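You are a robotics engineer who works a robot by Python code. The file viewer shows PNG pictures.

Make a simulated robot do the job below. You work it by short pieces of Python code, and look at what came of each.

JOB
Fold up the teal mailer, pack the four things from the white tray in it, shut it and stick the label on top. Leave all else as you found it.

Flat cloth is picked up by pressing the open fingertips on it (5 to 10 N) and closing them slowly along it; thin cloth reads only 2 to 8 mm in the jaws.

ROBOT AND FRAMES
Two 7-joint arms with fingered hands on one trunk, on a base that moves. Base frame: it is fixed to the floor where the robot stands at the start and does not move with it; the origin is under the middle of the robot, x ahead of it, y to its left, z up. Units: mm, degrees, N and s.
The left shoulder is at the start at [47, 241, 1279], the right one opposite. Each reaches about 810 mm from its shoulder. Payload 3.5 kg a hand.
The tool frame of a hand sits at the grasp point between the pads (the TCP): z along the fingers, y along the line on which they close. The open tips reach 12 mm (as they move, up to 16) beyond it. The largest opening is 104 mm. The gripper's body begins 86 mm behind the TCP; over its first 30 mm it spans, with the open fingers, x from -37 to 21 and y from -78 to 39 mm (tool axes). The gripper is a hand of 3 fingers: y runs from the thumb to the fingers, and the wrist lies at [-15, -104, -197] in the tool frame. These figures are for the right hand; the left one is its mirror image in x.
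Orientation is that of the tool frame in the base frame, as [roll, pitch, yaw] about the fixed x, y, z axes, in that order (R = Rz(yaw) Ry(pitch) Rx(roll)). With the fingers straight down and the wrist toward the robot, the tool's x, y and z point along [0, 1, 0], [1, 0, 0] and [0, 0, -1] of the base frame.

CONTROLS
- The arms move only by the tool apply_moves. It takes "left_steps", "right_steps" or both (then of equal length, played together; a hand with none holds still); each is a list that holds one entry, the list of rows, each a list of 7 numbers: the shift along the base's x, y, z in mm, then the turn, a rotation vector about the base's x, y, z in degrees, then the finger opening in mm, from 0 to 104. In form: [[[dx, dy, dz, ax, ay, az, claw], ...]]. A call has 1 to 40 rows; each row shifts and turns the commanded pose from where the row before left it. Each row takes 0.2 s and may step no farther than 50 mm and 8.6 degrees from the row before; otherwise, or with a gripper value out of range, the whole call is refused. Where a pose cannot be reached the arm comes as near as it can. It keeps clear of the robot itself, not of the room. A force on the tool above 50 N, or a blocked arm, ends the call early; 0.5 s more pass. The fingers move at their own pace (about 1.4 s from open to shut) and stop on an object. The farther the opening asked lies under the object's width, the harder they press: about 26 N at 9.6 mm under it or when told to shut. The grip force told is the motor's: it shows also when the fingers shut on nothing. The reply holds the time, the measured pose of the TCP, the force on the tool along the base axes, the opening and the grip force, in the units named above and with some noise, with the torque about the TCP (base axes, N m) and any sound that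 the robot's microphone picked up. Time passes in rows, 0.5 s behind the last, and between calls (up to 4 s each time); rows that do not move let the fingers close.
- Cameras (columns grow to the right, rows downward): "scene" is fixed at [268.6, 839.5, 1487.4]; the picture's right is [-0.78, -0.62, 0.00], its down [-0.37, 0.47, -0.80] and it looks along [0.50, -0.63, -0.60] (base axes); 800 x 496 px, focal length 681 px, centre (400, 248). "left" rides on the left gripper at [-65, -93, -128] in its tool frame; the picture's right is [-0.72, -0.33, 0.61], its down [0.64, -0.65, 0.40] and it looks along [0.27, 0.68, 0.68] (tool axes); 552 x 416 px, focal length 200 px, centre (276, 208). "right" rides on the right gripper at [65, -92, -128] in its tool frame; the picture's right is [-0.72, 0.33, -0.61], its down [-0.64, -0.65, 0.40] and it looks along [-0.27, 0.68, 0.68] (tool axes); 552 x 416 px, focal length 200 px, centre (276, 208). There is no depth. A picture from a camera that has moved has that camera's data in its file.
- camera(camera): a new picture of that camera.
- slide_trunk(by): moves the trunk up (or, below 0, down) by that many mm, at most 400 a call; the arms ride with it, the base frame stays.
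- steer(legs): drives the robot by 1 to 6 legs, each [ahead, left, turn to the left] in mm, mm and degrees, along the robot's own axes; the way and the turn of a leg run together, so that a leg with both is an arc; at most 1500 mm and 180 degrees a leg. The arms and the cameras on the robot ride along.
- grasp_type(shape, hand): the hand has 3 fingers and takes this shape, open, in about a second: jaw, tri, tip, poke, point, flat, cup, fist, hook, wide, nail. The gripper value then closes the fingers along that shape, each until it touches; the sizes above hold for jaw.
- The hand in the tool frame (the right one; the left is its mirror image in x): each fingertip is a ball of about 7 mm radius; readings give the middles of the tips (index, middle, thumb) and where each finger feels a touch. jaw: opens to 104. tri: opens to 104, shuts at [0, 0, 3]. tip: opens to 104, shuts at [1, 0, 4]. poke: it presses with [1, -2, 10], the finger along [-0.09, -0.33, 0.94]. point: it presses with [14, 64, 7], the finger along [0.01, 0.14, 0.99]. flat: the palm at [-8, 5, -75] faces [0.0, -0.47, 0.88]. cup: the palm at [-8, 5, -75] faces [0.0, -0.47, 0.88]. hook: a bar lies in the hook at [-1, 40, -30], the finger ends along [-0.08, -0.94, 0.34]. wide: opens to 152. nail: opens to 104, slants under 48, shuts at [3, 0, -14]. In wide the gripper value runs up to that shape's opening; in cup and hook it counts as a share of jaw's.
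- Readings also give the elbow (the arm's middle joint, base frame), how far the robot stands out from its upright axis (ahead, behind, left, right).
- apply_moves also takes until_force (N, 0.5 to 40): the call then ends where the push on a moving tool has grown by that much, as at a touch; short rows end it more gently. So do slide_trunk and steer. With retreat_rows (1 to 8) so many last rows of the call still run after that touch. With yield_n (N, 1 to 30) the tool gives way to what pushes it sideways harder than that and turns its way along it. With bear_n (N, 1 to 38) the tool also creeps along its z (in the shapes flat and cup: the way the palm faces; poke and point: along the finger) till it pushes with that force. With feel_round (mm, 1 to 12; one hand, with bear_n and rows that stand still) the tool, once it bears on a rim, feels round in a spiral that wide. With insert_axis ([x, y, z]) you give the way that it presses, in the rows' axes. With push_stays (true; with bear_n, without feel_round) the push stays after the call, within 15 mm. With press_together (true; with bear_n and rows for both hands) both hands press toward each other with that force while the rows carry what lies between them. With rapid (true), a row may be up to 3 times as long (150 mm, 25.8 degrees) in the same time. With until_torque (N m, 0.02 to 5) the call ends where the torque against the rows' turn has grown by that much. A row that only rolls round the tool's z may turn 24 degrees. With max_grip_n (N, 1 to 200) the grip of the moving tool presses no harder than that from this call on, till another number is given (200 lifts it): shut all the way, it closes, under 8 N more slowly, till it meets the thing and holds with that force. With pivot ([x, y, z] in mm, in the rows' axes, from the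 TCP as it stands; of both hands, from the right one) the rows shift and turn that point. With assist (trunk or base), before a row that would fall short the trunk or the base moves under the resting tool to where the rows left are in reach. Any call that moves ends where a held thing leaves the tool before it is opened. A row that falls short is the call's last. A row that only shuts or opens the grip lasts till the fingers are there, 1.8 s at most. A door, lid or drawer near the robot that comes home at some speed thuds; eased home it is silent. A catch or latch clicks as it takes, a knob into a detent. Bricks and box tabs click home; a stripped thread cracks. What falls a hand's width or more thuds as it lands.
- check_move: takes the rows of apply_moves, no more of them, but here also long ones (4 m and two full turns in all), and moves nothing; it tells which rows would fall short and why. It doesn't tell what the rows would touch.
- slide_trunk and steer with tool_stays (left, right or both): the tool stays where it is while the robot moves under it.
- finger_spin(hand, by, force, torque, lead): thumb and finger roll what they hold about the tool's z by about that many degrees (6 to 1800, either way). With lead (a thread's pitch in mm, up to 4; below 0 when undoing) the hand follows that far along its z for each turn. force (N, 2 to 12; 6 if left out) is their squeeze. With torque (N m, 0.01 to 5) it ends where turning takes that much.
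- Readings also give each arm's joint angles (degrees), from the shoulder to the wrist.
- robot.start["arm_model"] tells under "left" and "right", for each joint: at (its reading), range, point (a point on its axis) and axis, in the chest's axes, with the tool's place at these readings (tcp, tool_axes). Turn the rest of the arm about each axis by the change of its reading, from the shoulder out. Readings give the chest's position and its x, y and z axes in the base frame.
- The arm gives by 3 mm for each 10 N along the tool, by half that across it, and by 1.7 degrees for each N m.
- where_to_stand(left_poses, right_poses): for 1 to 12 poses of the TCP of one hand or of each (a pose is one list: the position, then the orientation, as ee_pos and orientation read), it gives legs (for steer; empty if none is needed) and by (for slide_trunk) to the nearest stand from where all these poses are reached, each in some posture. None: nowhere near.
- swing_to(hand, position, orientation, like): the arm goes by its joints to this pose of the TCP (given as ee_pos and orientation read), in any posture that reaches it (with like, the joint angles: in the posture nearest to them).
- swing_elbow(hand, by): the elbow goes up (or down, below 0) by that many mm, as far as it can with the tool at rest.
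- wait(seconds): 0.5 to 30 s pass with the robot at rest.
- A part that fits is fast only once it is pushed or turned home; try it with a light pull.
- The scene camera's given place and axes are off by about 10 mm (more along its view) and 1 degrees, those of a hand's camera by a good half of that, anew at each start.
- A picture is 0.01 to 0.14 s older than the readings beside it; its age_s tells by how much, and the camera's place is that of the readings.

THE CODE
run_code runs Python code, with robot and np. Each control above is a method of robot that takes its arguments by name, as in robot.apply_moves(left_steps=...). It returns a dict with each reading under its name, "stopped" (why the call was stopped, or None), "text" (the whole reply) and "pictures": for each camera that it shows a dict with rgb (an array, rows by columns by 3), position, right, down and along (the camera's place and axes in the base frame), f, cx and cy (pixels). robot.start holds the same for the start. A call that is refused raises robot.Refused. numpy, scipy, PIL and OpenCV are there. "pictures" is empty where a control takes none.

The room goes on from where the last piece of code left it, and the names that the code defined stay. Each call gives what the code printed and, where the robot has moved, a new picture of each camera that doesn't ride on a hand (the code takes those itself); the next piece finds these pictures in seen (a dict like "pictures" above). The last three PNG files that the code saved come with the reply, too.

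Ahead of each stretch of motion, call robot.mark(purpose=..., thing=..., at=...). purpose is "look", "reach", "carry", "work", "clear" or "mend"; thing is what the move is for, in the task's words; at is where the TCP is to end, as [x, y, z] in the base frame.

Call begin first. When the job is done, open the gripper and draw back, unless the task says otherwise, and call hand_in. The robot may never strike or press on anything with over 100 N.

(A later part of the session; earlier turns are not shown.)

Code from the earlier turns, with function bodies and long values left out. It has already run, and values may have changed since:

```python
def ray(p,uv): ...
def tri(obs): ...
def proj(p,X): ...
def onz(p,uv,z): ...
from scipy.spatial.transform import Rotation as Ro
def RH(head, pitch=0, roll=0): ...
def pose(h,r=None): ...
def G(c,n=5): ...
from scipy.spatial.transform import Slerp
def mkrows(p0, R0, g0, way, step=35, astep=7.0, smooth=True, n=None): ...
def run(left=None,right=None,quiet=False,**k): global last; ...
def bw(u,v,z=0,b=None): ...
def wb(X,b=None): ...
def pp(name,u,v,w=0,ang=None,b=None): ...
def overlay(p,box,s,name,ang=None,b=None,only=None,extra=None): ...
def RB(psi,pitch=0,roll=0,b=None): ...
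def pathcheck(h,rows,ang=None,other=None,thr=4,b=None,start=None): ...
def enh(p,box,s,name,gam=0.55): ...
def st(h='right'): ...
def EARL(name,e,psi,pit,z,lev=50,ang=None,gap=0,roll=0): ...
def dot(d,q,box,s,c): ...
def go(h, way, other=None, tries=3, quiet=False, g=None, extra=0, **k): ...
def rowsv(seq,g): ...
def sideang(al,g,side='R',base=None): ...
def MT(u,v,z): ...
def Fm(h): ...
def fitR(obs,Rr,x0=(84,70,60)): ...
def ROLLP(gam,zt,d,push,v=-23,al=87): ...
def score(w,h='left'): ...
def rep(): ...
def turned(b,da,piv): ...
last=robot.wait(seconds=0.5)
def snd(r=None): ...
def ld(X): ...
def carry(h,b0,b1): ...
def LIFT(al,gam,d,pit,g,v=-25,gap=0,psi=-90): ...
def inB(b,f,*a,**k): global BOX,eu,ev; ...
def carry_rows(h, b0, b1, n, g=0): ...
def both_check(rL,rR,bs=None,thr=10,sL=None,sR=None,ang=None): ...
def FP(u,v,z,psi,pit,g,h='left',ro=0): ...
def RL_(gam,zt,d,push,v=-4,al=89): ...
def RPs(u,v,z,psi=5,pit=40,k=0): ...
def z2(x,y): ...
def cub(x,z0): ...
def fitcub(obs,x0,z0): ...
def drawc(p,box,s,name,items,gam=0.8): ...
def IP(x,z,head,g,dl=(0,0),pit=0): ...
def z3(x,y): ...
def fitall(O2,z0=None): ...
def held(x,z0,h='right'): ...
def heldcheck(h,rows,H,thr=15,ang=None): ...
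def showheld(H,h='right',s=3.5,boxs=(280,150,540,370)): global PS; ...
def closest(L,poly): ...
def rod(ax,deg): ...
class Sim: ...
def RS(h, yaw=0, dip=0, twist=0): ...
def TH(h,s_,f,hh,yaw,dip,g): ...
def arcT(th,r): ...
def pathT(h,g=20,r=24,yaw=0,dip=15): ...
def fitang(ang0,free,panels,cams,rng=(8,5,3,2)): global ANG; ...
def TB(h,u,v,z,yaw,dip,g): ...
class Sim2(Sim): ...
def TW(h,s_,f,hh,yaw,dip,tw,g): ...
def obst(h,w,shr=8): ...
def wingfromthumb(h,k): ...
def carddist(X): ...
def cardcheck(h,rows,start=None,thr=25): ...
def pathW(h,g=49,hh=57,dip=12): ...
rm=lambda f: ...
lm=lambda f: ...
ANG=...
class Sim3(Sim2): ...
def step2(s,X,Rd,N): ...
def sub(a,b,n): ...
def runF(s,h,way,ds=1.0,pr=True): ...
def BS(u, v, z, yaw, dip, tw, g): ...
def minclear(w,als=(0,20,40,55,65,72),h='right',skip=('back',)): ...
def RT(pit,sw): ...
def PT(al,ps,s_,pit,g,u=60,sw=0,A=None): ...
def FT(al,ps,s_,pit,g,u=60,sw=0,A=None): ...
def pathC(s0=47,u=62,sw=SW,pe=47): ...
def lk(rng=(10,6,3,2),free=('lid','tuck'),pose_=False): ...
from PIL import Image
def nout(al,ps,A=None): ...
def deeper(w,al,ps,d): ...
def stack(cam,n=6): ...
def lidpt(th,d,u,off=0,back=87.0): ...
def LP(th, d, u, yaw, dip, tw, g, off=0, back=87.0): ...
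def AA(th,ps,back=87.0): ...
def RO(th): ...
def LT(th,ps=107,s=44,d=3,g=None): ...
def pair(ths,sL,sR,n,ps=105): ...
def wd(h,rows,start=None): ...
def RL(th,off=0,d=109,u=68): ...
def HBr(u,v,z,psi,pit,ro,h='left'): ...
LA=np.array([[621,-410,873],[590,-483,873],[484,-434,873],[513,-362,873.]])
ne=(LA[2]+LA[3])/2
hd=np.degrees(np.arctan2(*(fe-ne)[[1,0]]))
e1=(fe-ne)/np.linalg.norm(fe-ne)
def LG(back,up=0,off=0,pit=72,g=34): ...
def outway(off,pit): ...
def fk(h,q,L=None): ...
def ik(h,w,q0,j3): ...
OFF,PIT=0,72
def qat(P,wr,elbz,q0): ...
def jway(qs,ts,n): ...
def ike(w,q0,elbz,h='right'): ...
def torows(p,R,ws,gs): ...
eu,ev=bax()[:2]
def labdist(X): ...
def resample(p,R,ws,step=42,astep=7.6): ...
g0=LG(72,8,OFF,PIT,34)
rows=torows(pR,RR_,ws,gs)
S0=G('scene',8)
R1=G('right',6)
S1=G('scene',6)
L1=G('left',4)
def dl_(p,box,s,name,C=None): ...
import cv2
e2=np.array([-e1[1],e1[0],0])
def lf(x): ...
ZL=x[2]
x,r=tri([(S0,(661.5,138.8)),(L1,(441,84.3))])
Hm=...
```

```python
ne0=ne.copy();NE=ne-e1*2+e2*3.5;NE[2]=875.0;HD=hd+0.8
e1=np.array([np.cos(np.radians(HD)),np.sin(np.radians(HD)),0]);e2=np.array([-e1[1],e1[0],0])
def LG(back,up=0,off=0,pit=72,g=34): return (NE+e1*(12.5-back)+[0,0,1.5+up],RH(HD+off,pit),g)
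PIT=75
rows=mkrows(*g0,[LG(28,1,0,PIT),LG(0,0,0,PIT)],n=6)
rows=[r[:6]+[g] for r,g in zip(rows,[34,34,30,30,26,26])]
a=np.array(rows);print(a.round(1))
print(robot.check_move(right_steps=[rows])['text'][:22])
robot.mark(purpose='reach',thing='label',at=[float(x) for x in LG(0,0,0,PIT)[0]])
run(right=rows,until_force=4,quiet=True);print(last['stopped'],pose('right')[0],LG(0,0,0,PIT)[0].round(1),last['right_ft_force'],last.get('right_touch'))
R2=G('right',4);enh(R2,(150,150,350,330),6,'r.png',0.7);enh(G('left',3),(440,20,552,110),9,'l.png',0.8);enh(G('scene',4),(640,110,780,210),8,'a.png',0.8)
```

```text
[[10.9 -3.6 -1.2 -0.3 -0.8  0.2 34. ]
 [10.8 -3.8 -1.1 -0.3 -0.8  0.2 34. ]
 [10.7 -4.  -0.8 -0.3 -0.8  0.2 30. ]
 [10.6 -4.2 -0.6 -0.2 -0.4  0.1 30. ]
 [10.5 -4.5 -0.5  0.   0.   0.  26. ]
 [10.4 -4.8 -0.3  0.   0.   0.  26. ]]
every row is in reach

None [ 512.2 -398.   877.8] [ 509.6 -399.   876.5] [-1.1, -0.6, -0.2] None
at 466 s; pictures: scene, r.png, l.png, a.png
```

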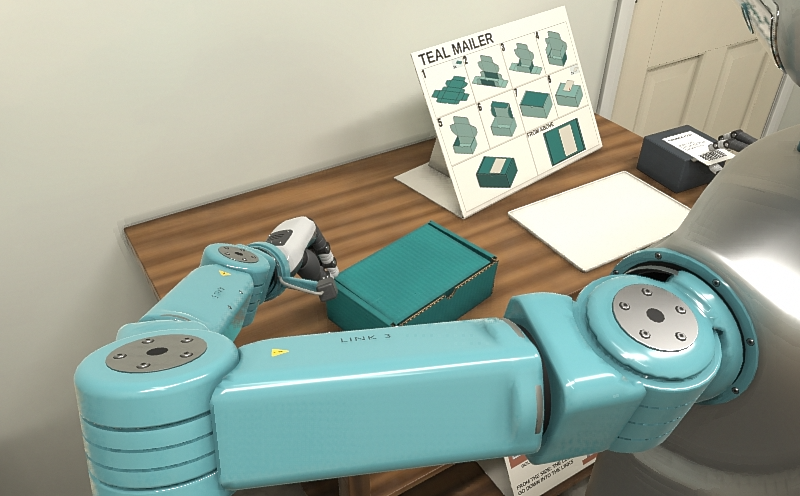

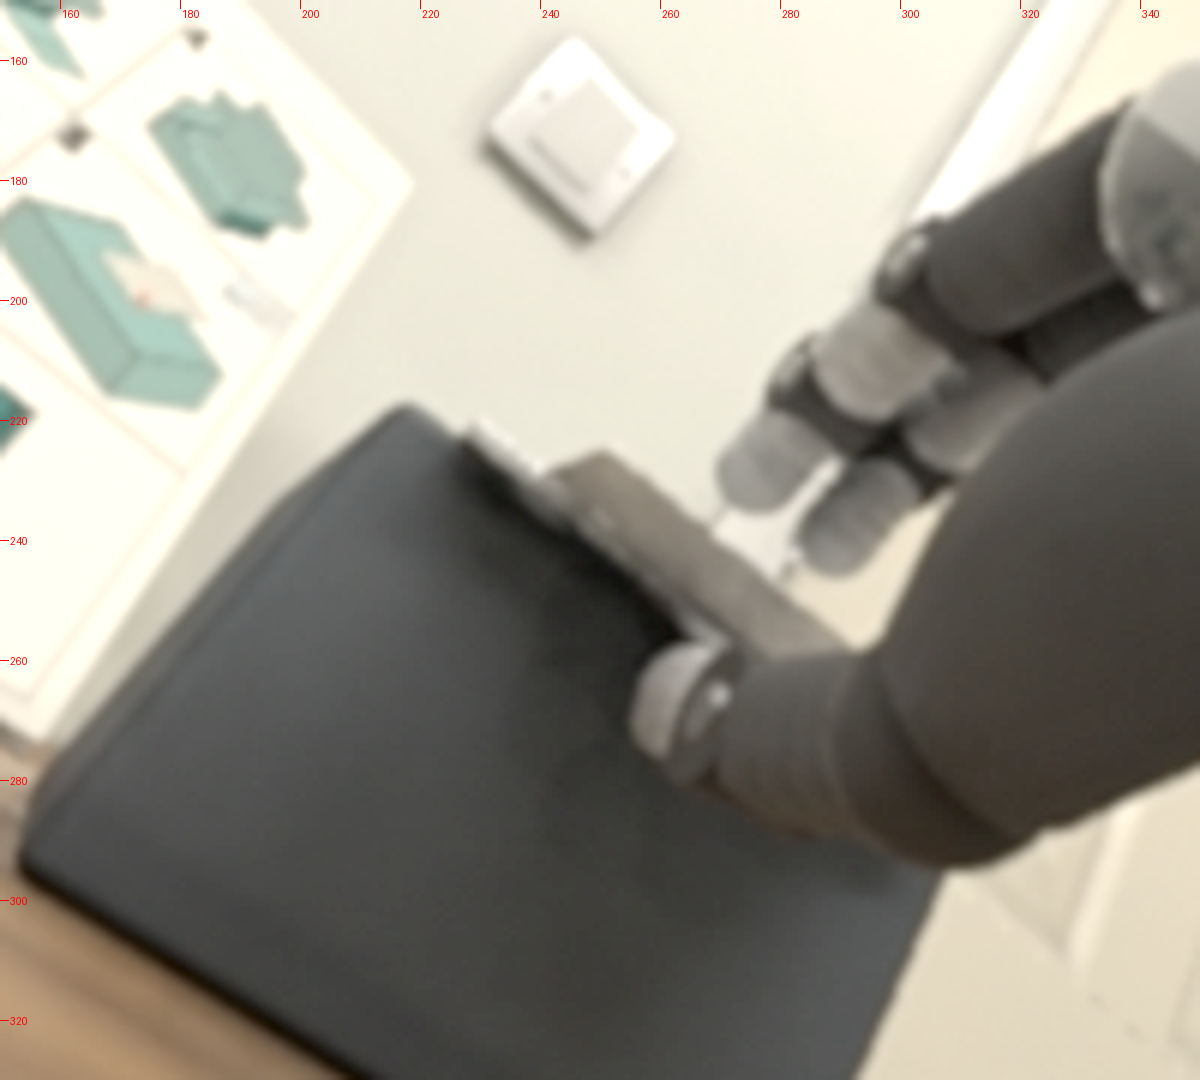

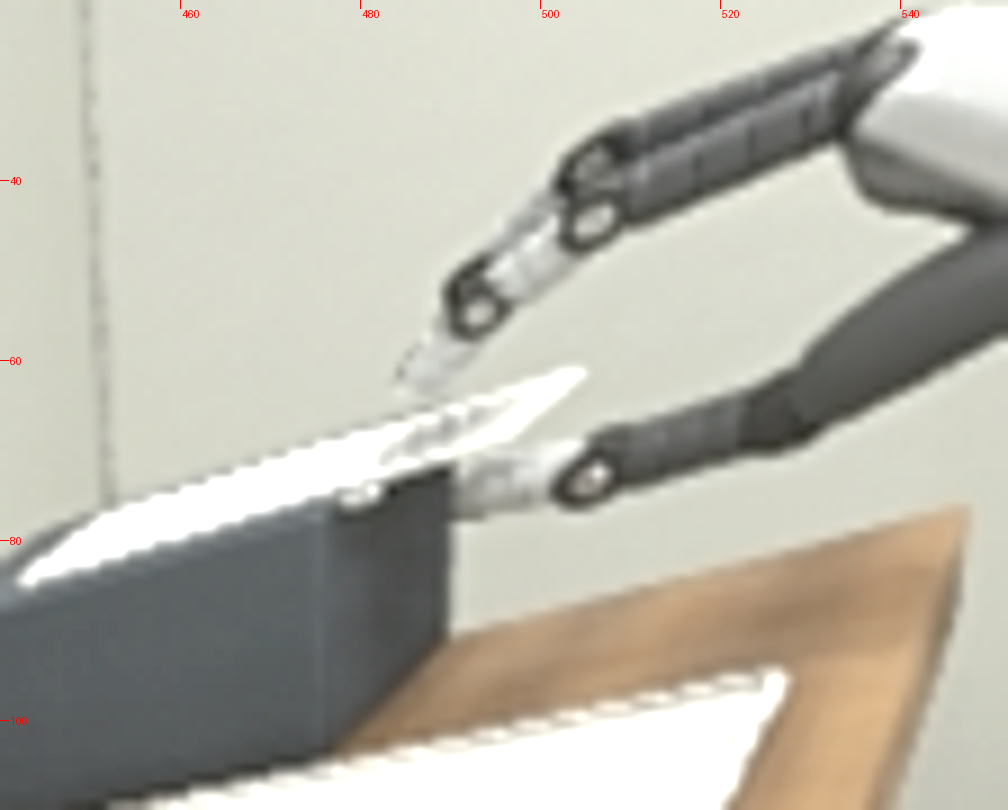

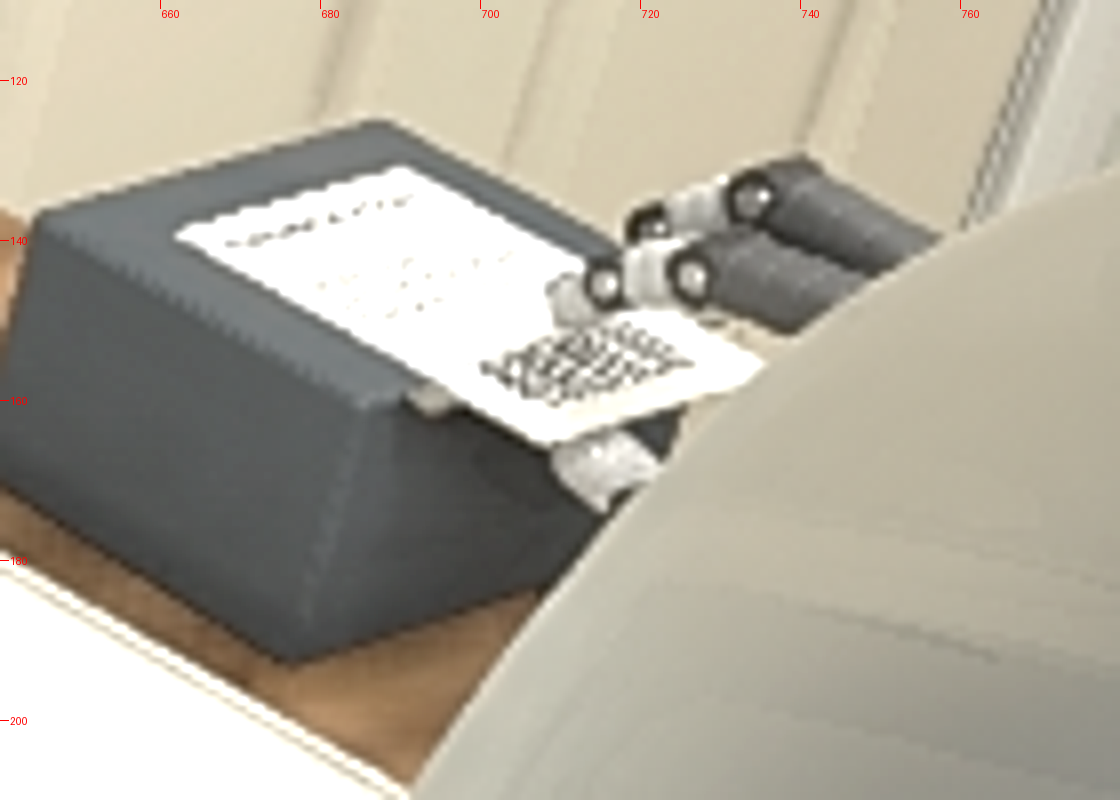

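```python
robot.mark(purpose='reach',thing='label',at=[float(x) for x in LG(0,0,0,PIT)[0]])
run(right=[[0]*6+[0.]],max_grip_n=10,quiet=True);print(last['stopped'],pose('right')[0],last['right_ft_force'],last.get('right_touch'),last['right_fingertips'],last['right_grip_width'],last['right_grip_force'])
R2=G('right',4);enh(R2,(150,150,350,330),6,'r.png',0.7);enh(G('left',3),(440,20,552,110),9,'l.png',0.8);enh(G('scene',4),(640,110,780,210),8,'a.png',0.8)
```

```text
None [ 511.7 -397.6  877.9] [0.5, 0.0, 0.5] [[5.9, -0.2, 4.6], [-10.6, 0.3, 5.7], [0.3, -1.7, 1.4]] [[6.4, 4.9, 4.6], [-11.0, 4.6, 3.7], [-0.6, -7.5, 2.9]] 0.1 9.5
at 467 s; pictures: scene, r.png, l.png, a.png
```

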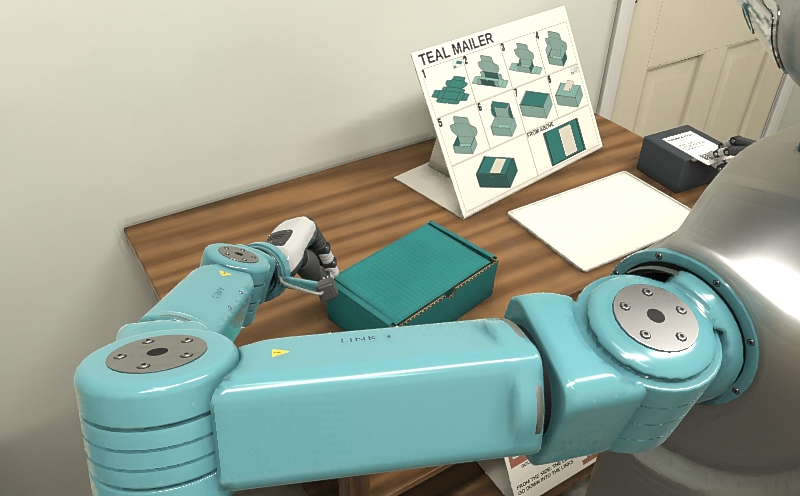

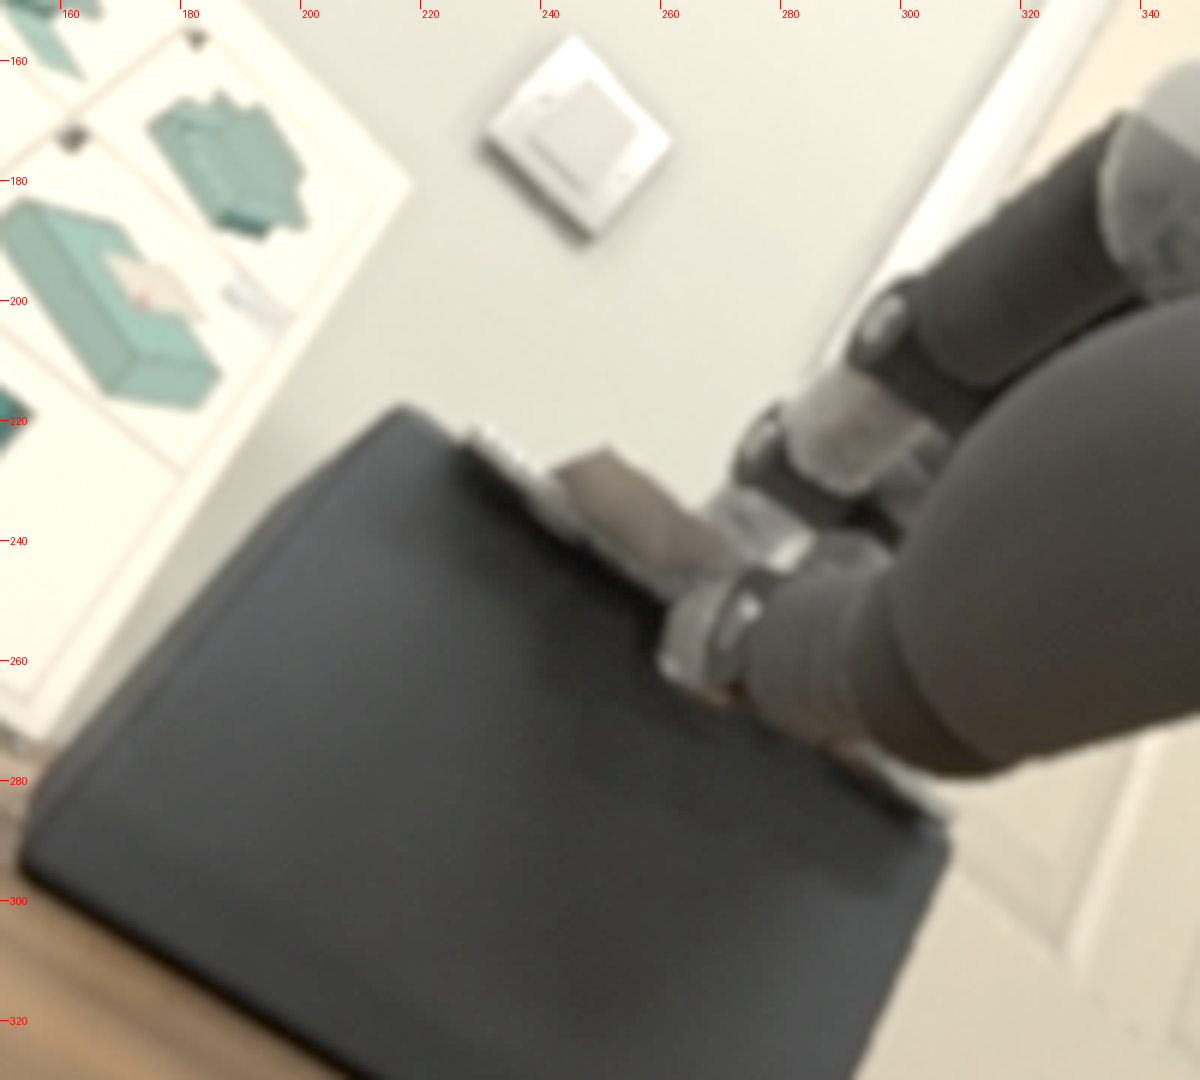

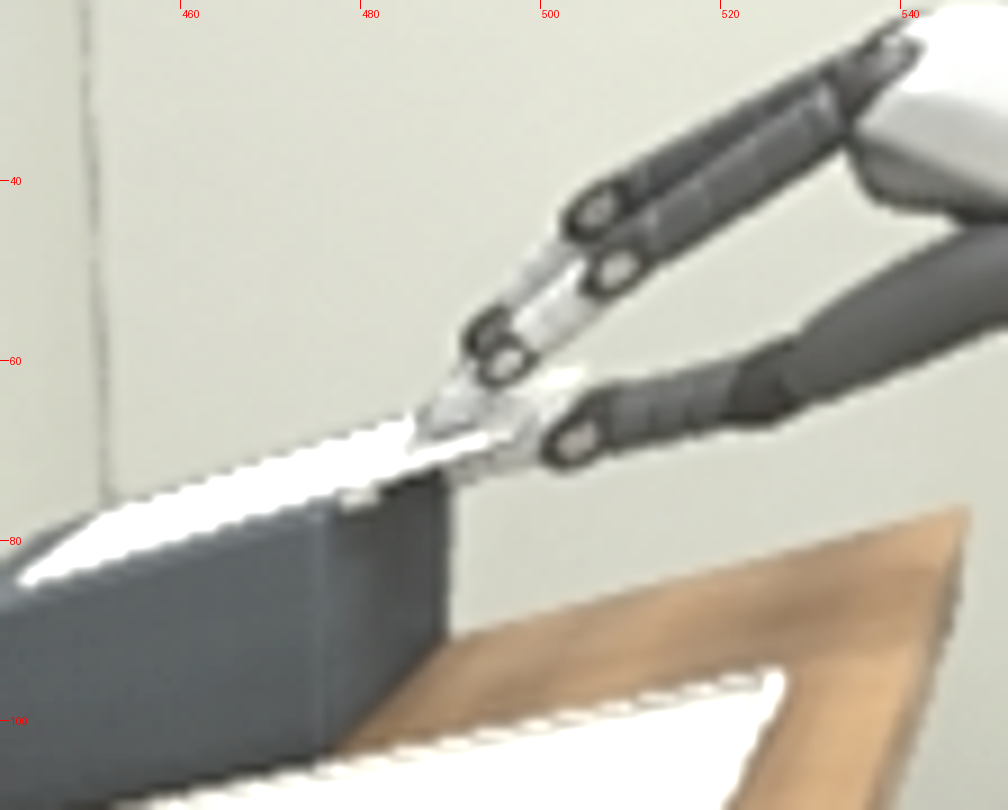

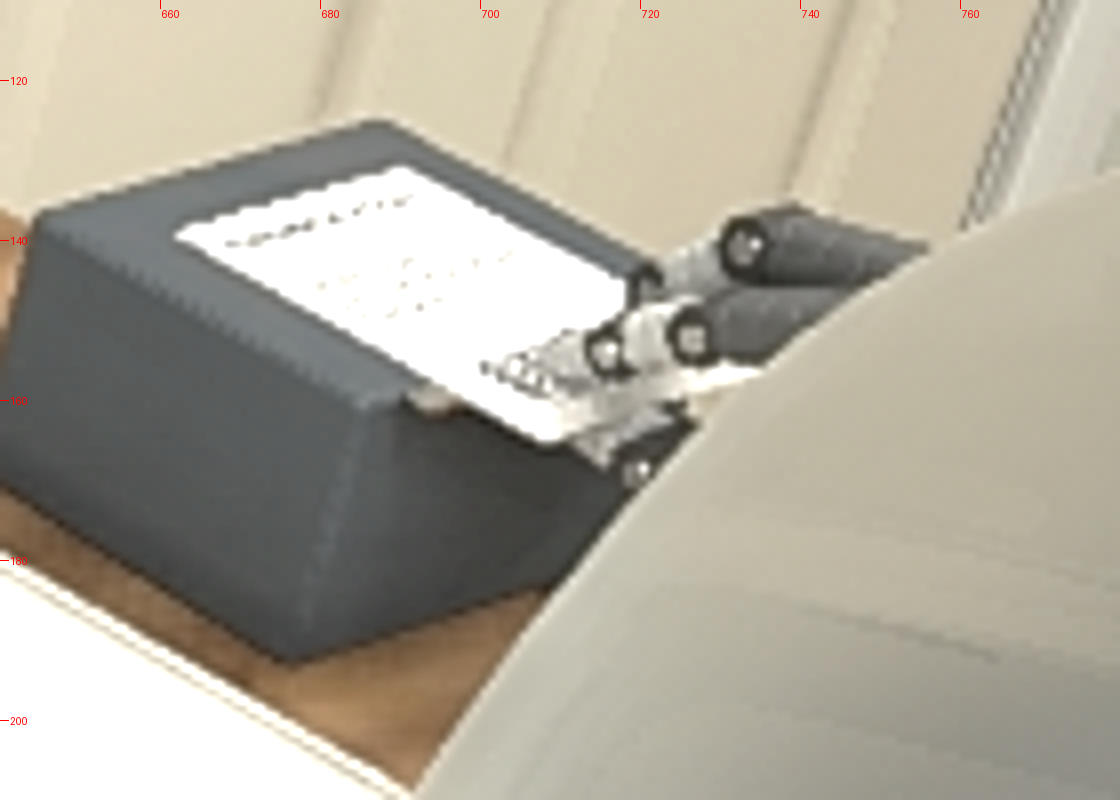

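```python
pG,RG=pose('right');CG=LG(0,0,0,PIT,0)
way=[(CG[0]+e1*(103-np.sqrt(103**2-h*h))*1.2+[0,0,h],CG[1],0) for h in (10,20,30,38)]
rows=mkrows(*CG,way,n=8)
robot.mark(purpose='work',thing='label',at=[float(x) for x in way[-1][0]])
run(right=rows,until_force=4,quiet=True);print(last['stopped'],snd(),pose('right')[0],way[-1][0].round(1),last['right_ft_force'],last.get('right_touch'),last['right_fingertips'],last['right_grip_width'],last['right_grip_force'])
R2=G('right',4);enh(R2,(130,150,350,360),5.5,'r.png',0.7);enh(G('left',3),(420,0,552,110),8,'l.png',0.8);enh(G('scene',4),(630,100,780,210),8,'a.png',0.8)
```

```text
None [] [ 519.  -400.   915.4] [ 517.6 -402.5  914.5] [0.5, -1.0, -0.4] [[5.5, 0.0, 3.5], [-10.7, -1.3, 4.0], [-0.8, 0.0, 3.3]] [[5.3, 3.6, 3.1], [-11.5, 2.8, 4.6], [0.2, -7.2, 2.9]] 0.1 9.9
at 469 s; pictures: scene, r.png, l.png, a.png
```

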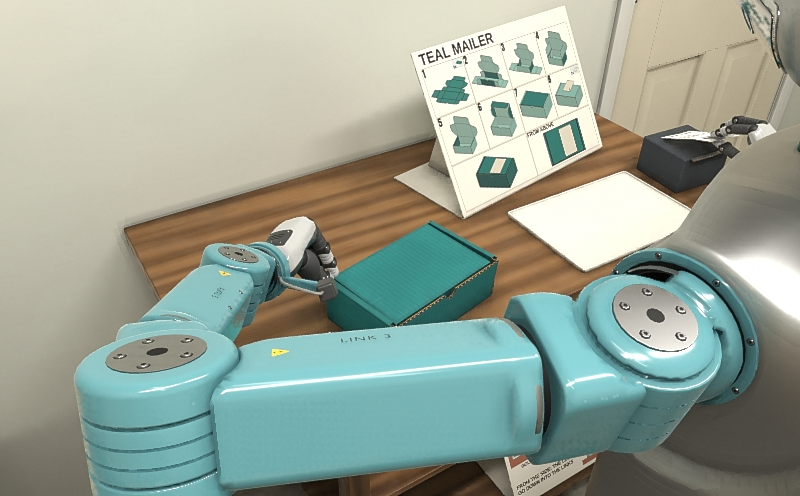

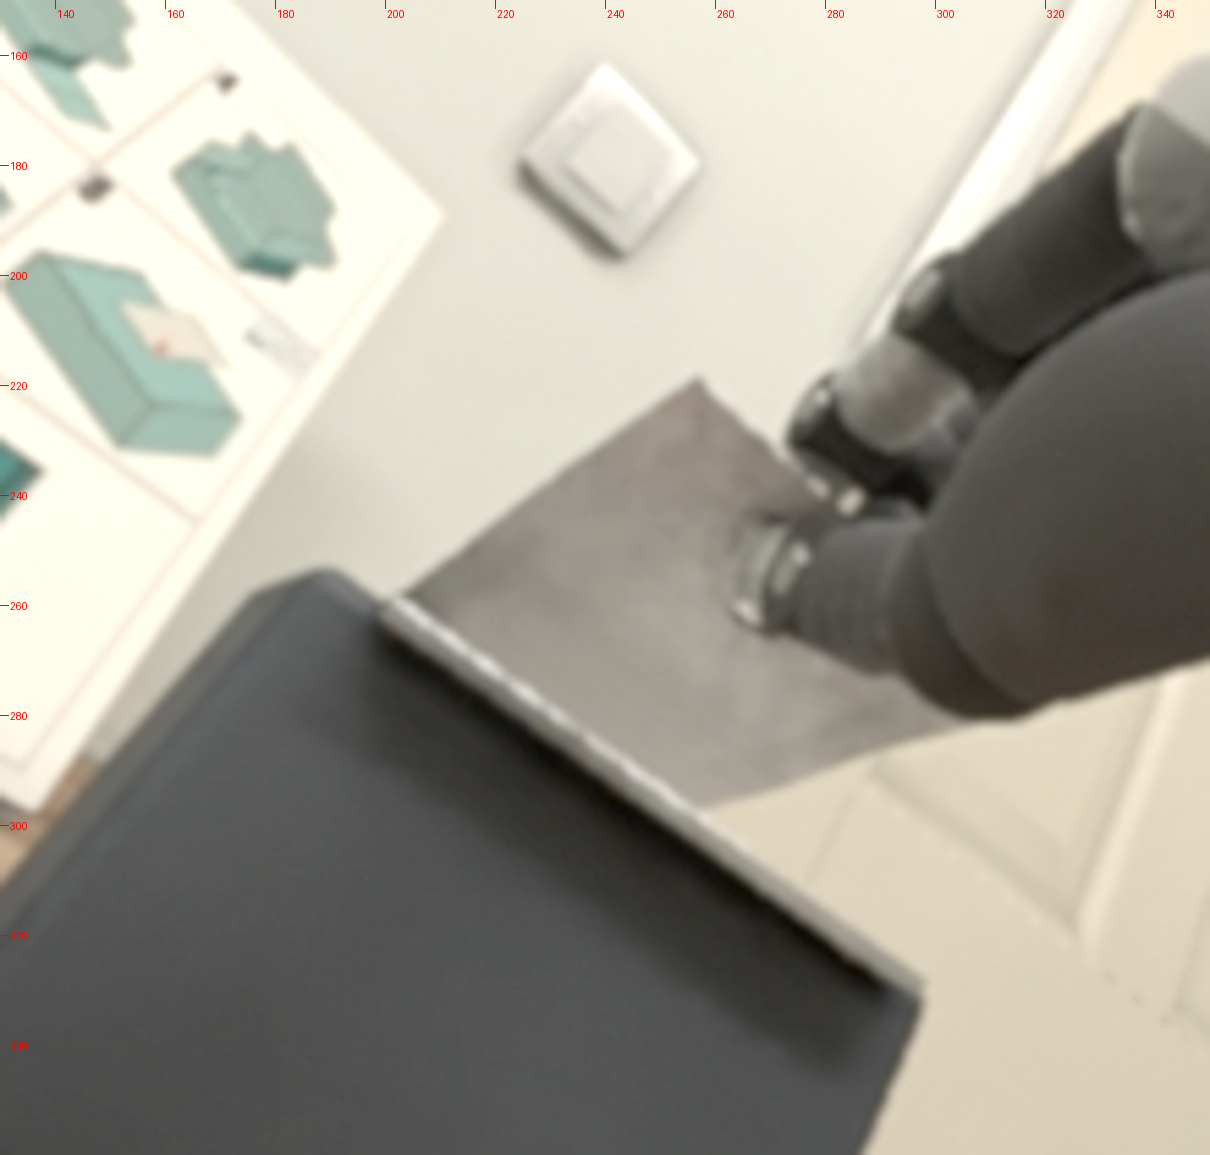

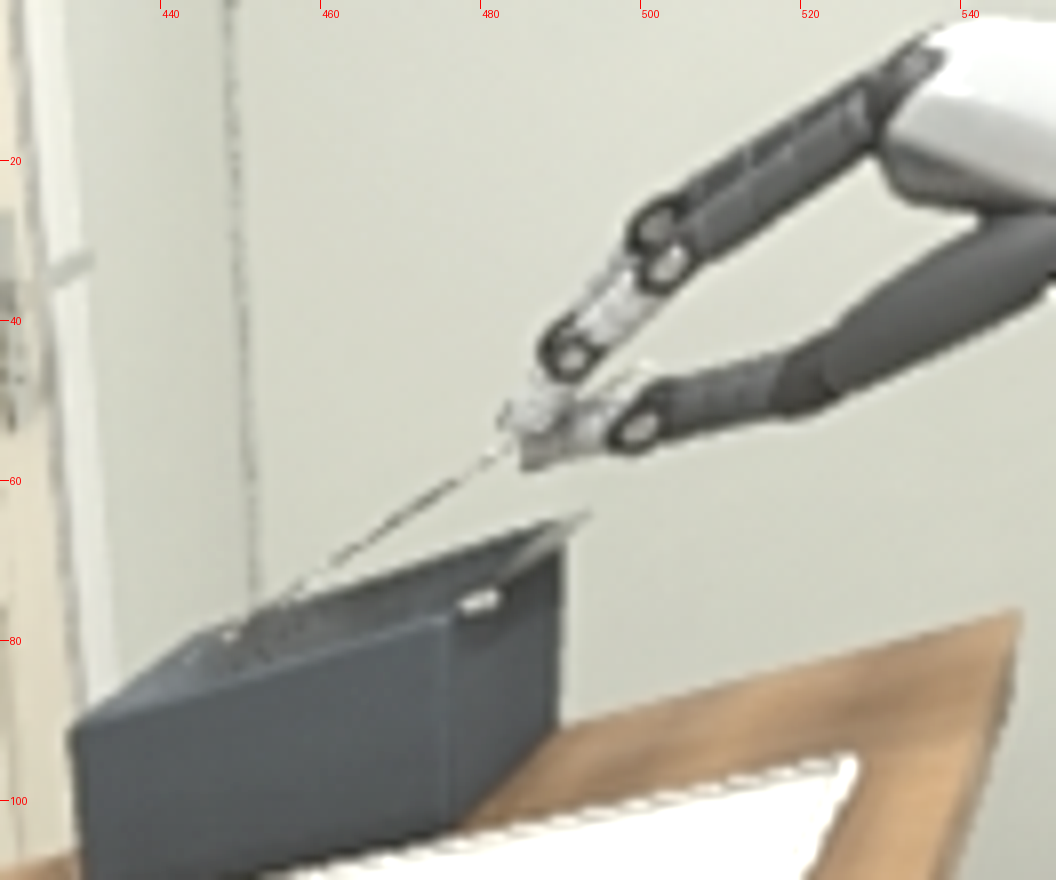

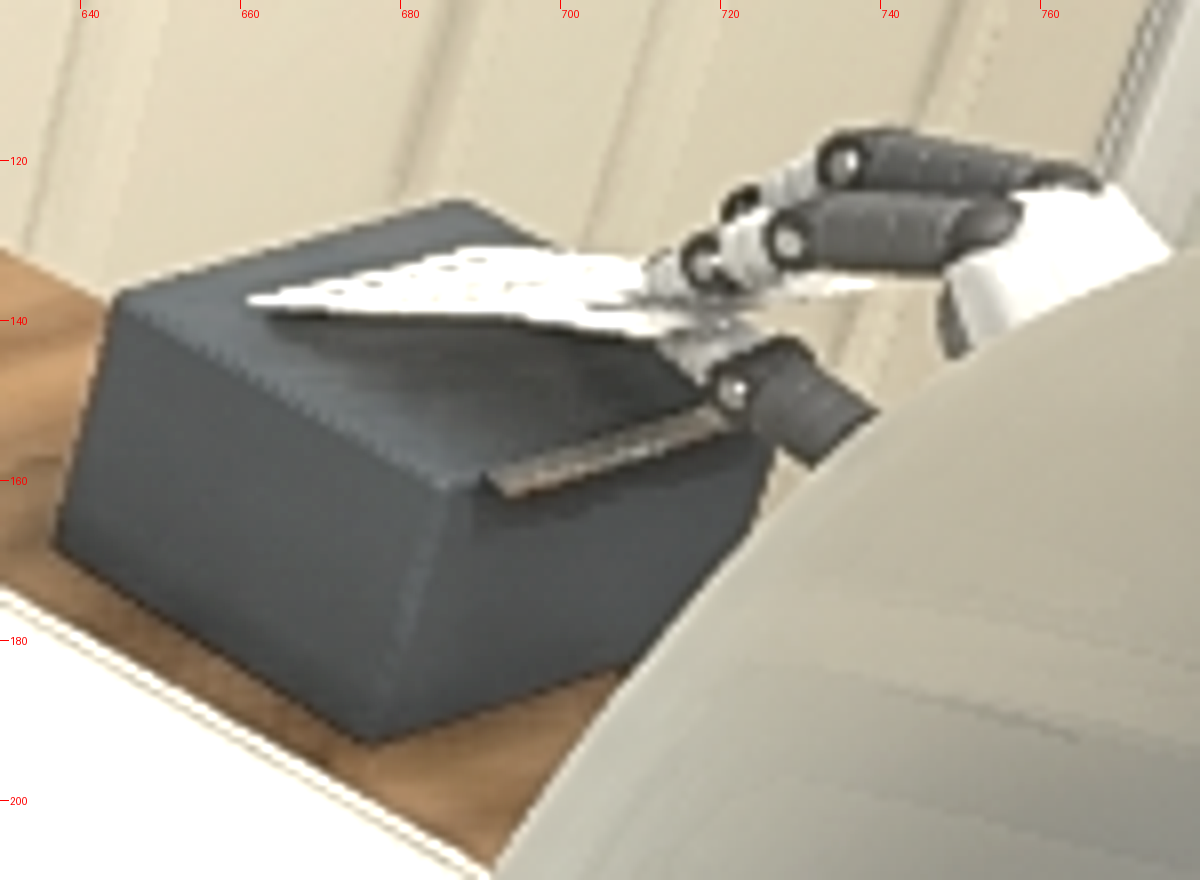

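```python
C1_=way[-1];HV=(bw(19,-48,150),RB(0,PIT),0);s2=Slerp([0,1],Ro.from_matrix([C1_[1],HV[1]]))
wc=[(C1_[0]+e1*6+[0,0,30],C1_[1],0),(np.array([545,-350,965.]),s2(0.08).as_matrix(),0),(np.array([600,-190,965.]),s2(0.35).as_matrix(),0),(np.array([660,20,960.]),s2(0.72).as_matrix(),0),(HV[0]+eu*45+[0,0,3],s2(0.97).as_matrix(),0),HV]
r1=mkrows(*C1_,wc[:1],n=3);r2=mkrows(*wc[0],wc[1:5],step=38,astep=6);r3=mkrows(*wc[4],wc[5:],n=2)
rows=r1+r2+r3;print(len(rows),np.linalg.norm(np.array(rows)[:,:3],axis=1).round(0))
dn=mkrows(*HV,[(bw(19,-44,112),RB(0,PIT),0),(bw(19,-46,100),RB(0,82),0),(bw(19,-85,100),RB(0,82),0)],n=8)
t=robot.check_move(right_steps=[rows+dn])['text'].split('\n')[0];print(t);cardcheck('right',rows,thr=130)
pathcheck('right',rows,other=(*pose('left'),0),thr=25)
if t.startswith('every'):
    robot.mark(purpose='carry',thing='label',at=[float(x) for x in bw(19,-44,104)])
    run(right=rows,quiet=True);print(last['stopped'],snd(),last['right_joint angles'],last['right_elbow']);st('right')
    R3=G('right',5);L3=G('left',5);S3=G('scene',5)
    enh(R3,(100,150,400,416),4,'r.png',0.7);enh(L3,(280,40,552,300),4.4,'l.png',0.9);enh(S3,(320,170,560,350),5,'a.png',0.9)
```

```text
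21 [10. 10. 10. 39. 36. 37. 38. 38. 38. 37. 38. 38. 38. 37. 37. 37. 37. 38. 38. 23. 23.]
every row is in reach
card []
None [] [8.5, -1.5, -52.9, 107.2, 73.2, 43.7, -92.1] [265.6, 47.8, 849.5]
[array([ 13.4, -44.2, 152.9]), array([ 30.2, -43. , 151.8]), array([ 18.7, -48. , 143.1])] [[6.6, -0.3, 3.5], [-10.6, -2.3, 3.5], [-0.8, -1.2, 3.3]] grip 10.3 [[5.3, 3.6, 3.1], [-11.5, 2.8, 4.6], [0.0, -6.8, 1.9]] F [ 0.2 -0.1  0.5]
at 475 s; pictures: scene, r.png, l.png, a.png
```

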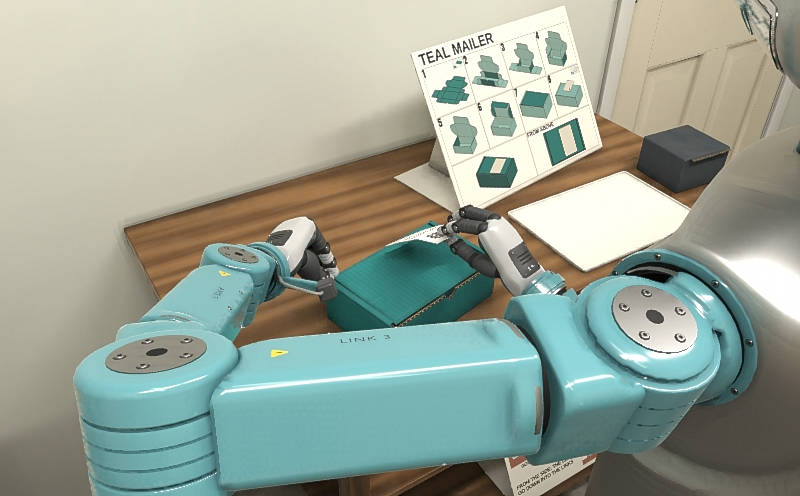

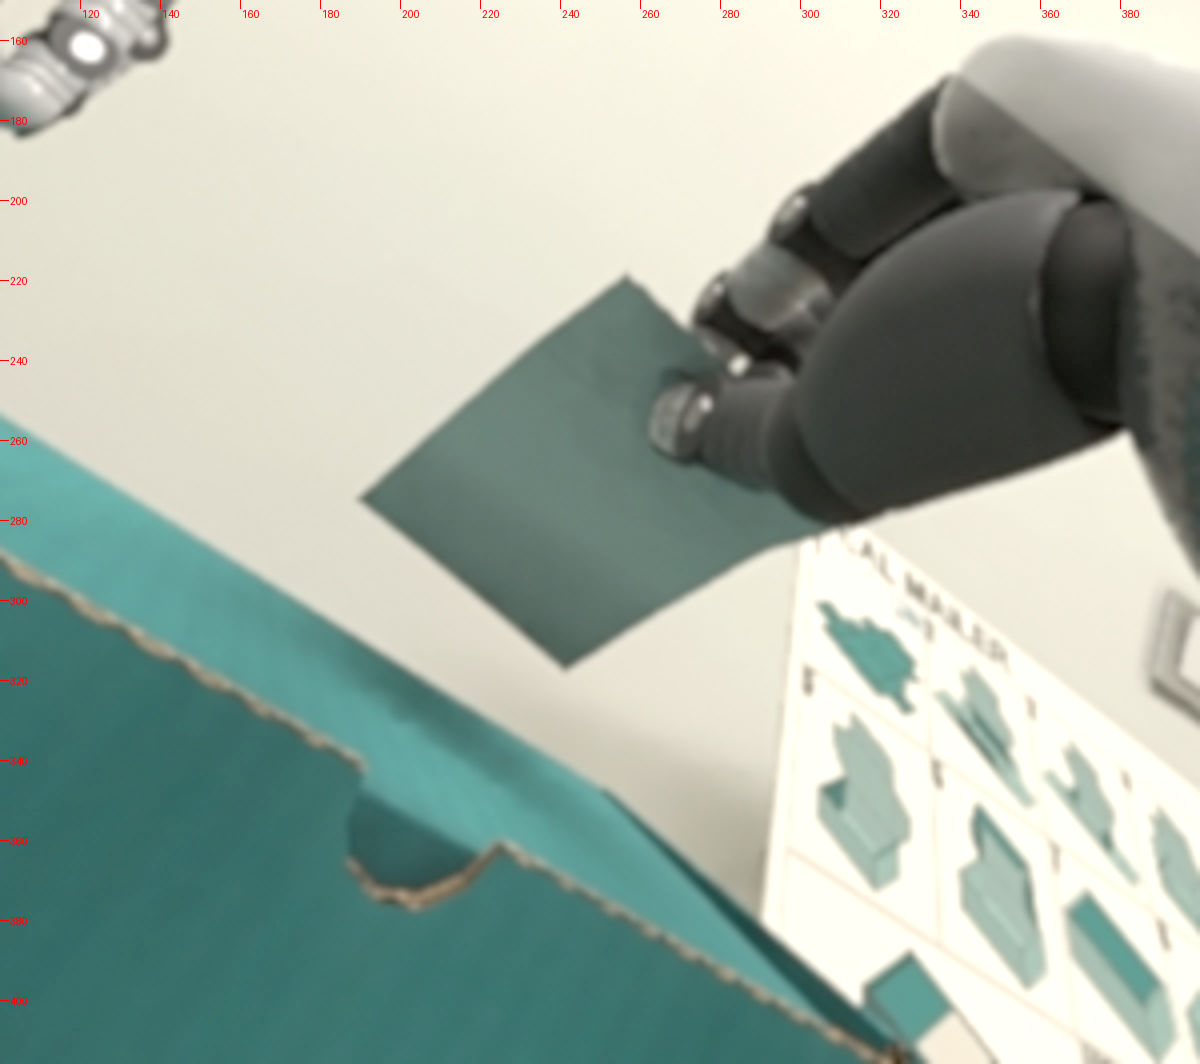

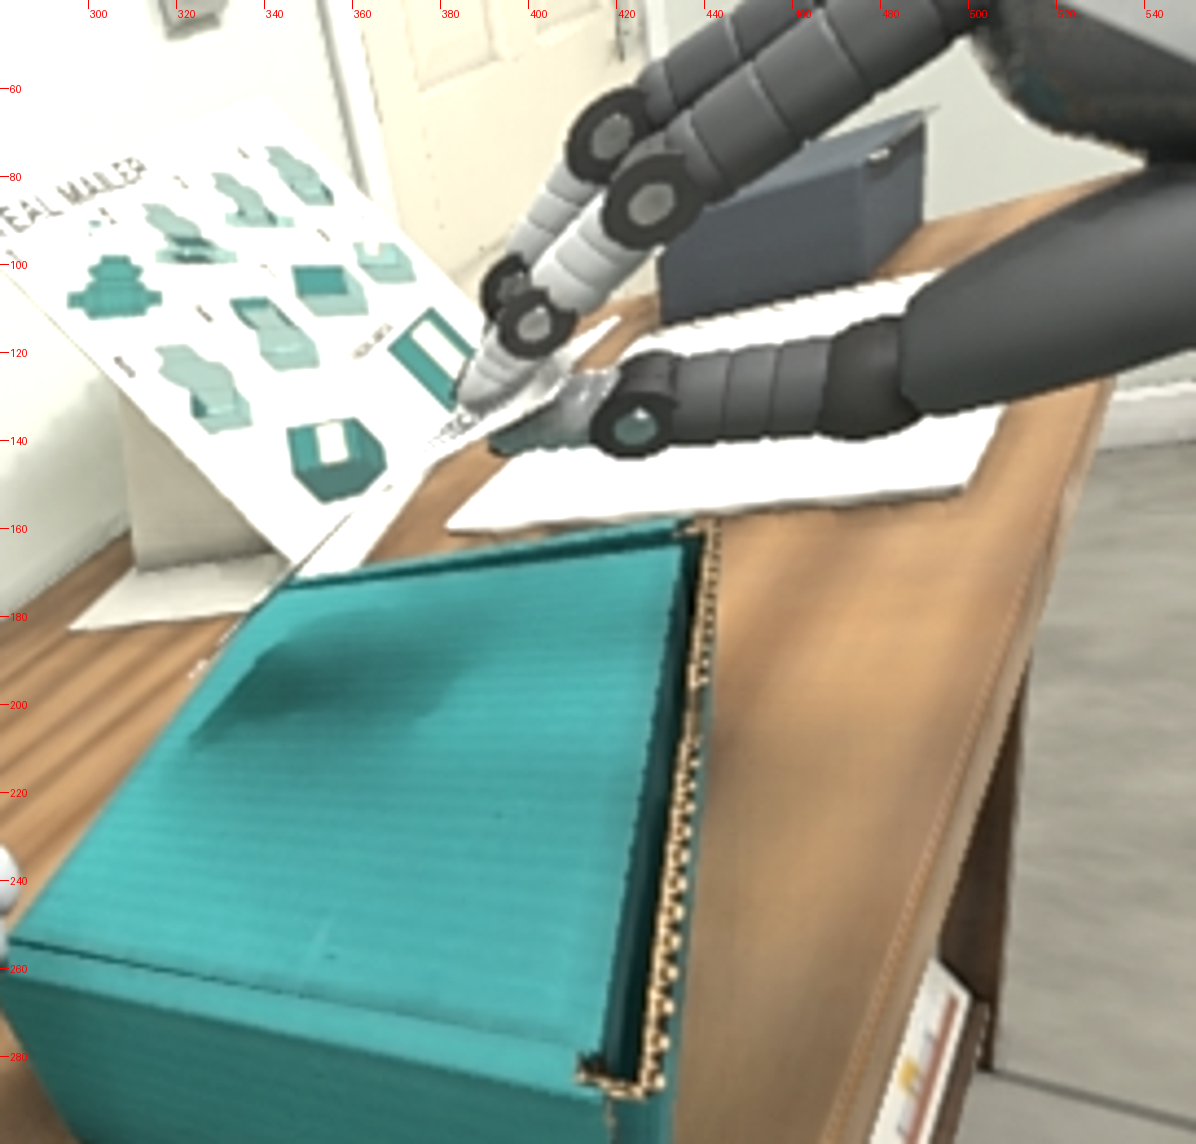

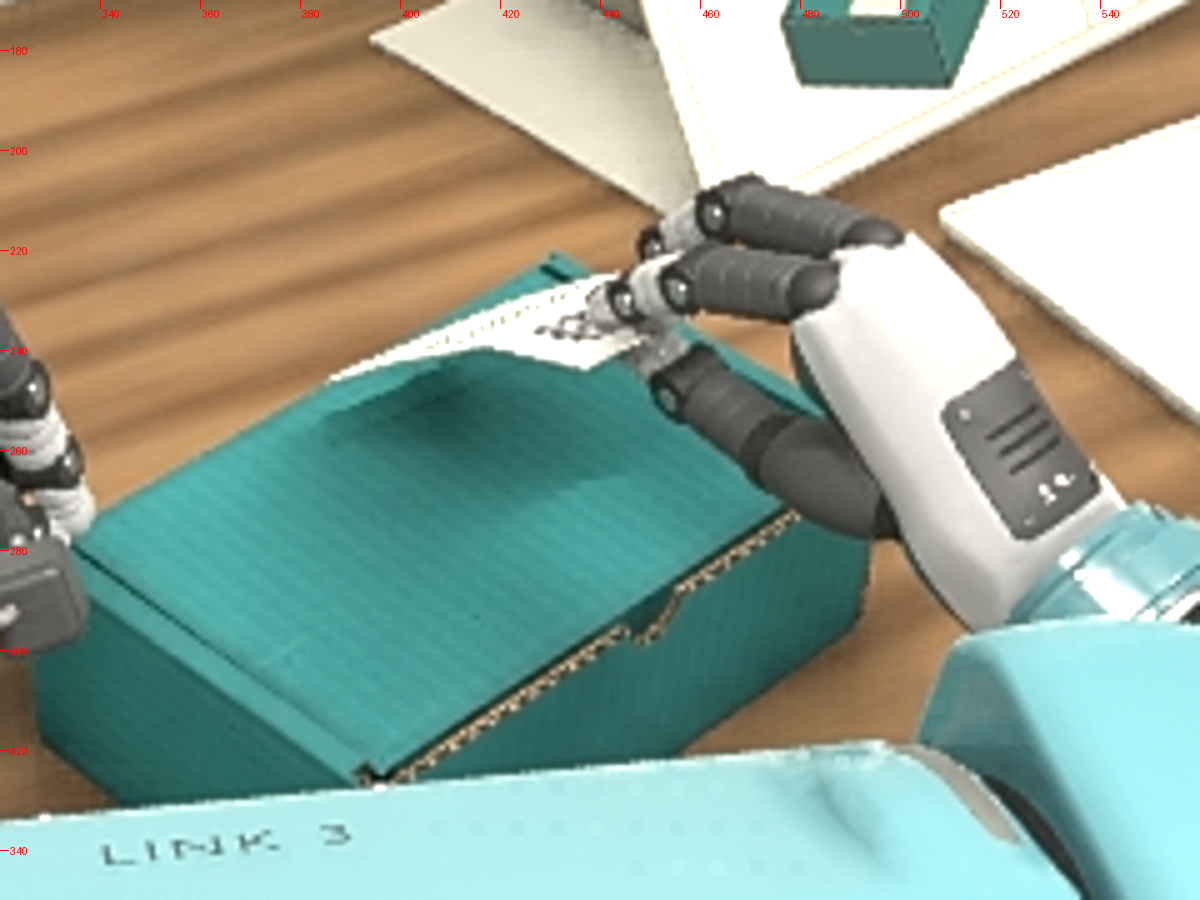

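```python
def T_(name,obs):
    x,r=tri([(p,(uv[0]-0.5,uv[1]-0.5)) for p,uv in obs]);print(name,wb(x).round(1),r);return x
FLc=T_('far left',[(R3,(189.5,274.3)),(S3,(385.6,245.6)),(L3,(322.7,194.5))])
T_('far left RS',[(R3,(189.5,274.3)),(S3,(385.6,245.6))]);T_('far left RL',[(R3,(189.5,274.3)),(L3,(322.7,194.5))])
NLc=T_('near left',[(R3,(256.5,218)),(S3,(437.2,244.2))])
o,d=ray(R3,(241,317))
for t in np.arange(200,290,5.):
    x=o+d*t
    if 70<np.linalg.norm(x-FLc)<85: print('  far right?',wb(x).round(1),round(np.linalg.norm(x-FLc),1),np.round(proj(S3,x),1),np.round(proj(L3,x),1))
o,d=ray(L3,(420.4,111.1))
for t in np.arange(250,400,5.):
    x=o+d*t
    if 70<np.linalg.norm(x-NLc)<85: print('  near right?',wb(x).round(1),round(np.linalg.norm(x-NLc),1),np.round(proj(S3,x),1))
print('TCP',wb(pose('right')[0]).round(1))
for u in (-97,19,97): print([wb(pp('lid',u,v,-2.5,ANG)).round(1) for v in (140,271)])
T_('lid front right',[(L3,(434.5,163.8)),(S0,(492.3,262))]);T_('lid front left',[(L3,(416.5,279.5)),(S3,(397,323.8))])
overlay(S3,(320,190,520,350),6,'a.png');overlay(L3,(270,100,470,320),5.5,'l.png');overlay(R3,(60,200,360,416),4,'r.png')
```

```text
far left [-15.7  39.8 101.5] [0.4, 0.8, 0.5]
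far left RS [-15.8  40.2 101.3] [0.6, 0.6]
far left RL [-15.3  39.7 101.7] [0.1, 0.1]
near left [-15.1 -58.5 155.5] [0.6, 0.6]
  far right? [ 35.9 -14.8  94.8] 75.4 [437.4 250.2] [379.4 174.2]
  far right? [ 37.9 -10.3  94.8] 73.7 [436.1 248.3] [375.9 173.9]
  far right? [40.  -5.7 94.8] 72.2 [434.8 246.3] [372.6 173.6]
  far right? [42.1 -1.2 94.9] 71.1 [433.5 244.4] [369.3 173.3]
  far right? [44.1  3.4 94.9] 70.4 [432.2 242.5] [366.2 173.1]
  far right? [50.3 17.  95. ] 70.2 [428.4 236.8] [357.4 172.3]
  far right? [52.4 21.6 95. ] 70.8 [427.2 235. ] [354.7 172.1]
  far right? [54.5 26.1 95.1] 71.8 [426.  233.1] [352.  171.8]
  far right? [56.6 30.7 95.1] 73.2 [424.7 231.3] [349.4 171.6]
  far right? [58.6 35.2 95.1] 74.8 [423.5 229.5] [346.9 171.4]
  far right? [60.7 39.8 95.2] 76.7 [422.3 227.7] [344.5 171.2]
  far right? [62.8 44.4 95.2] 78.9 [421.1 225.9] [342.1 170.9]
  far right? [64.8 48.9 95.2] 81.3 [419.9 224.1] [339.8 170.7]
  far right? [66.9 53.5 95.3] 84.0 [418.7 222.3] [337.5 170.5]
  near right? [ 58.6 -60.  150.8] 73.9 [474.3 225.1]
  near right? [ 63.4 -59.4 149.7] 78.8 [476.2 224.2]
  near right? [ 68.2 -58.8 148.5] 83.7 [478.1 223.3]
TCP [ 18.7 -48.1 150.2]
[array([-97.,  66.,  73.]), array([-97. , -64.8,  64.7])]
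[array([19., 66., 73.]), array([ 19. , -64.8,  64.7])]
[array([97., 66., 73.]), array([ 97. , -64.8,  64.7])]
lid front right [103.8 -63.3  66.9] [1.3, 1.3]
lid front left [-94.9 -65.2  68.8] [0.1, 0.1]
at 475 s; pictures: a.png, l.png, r.png
```

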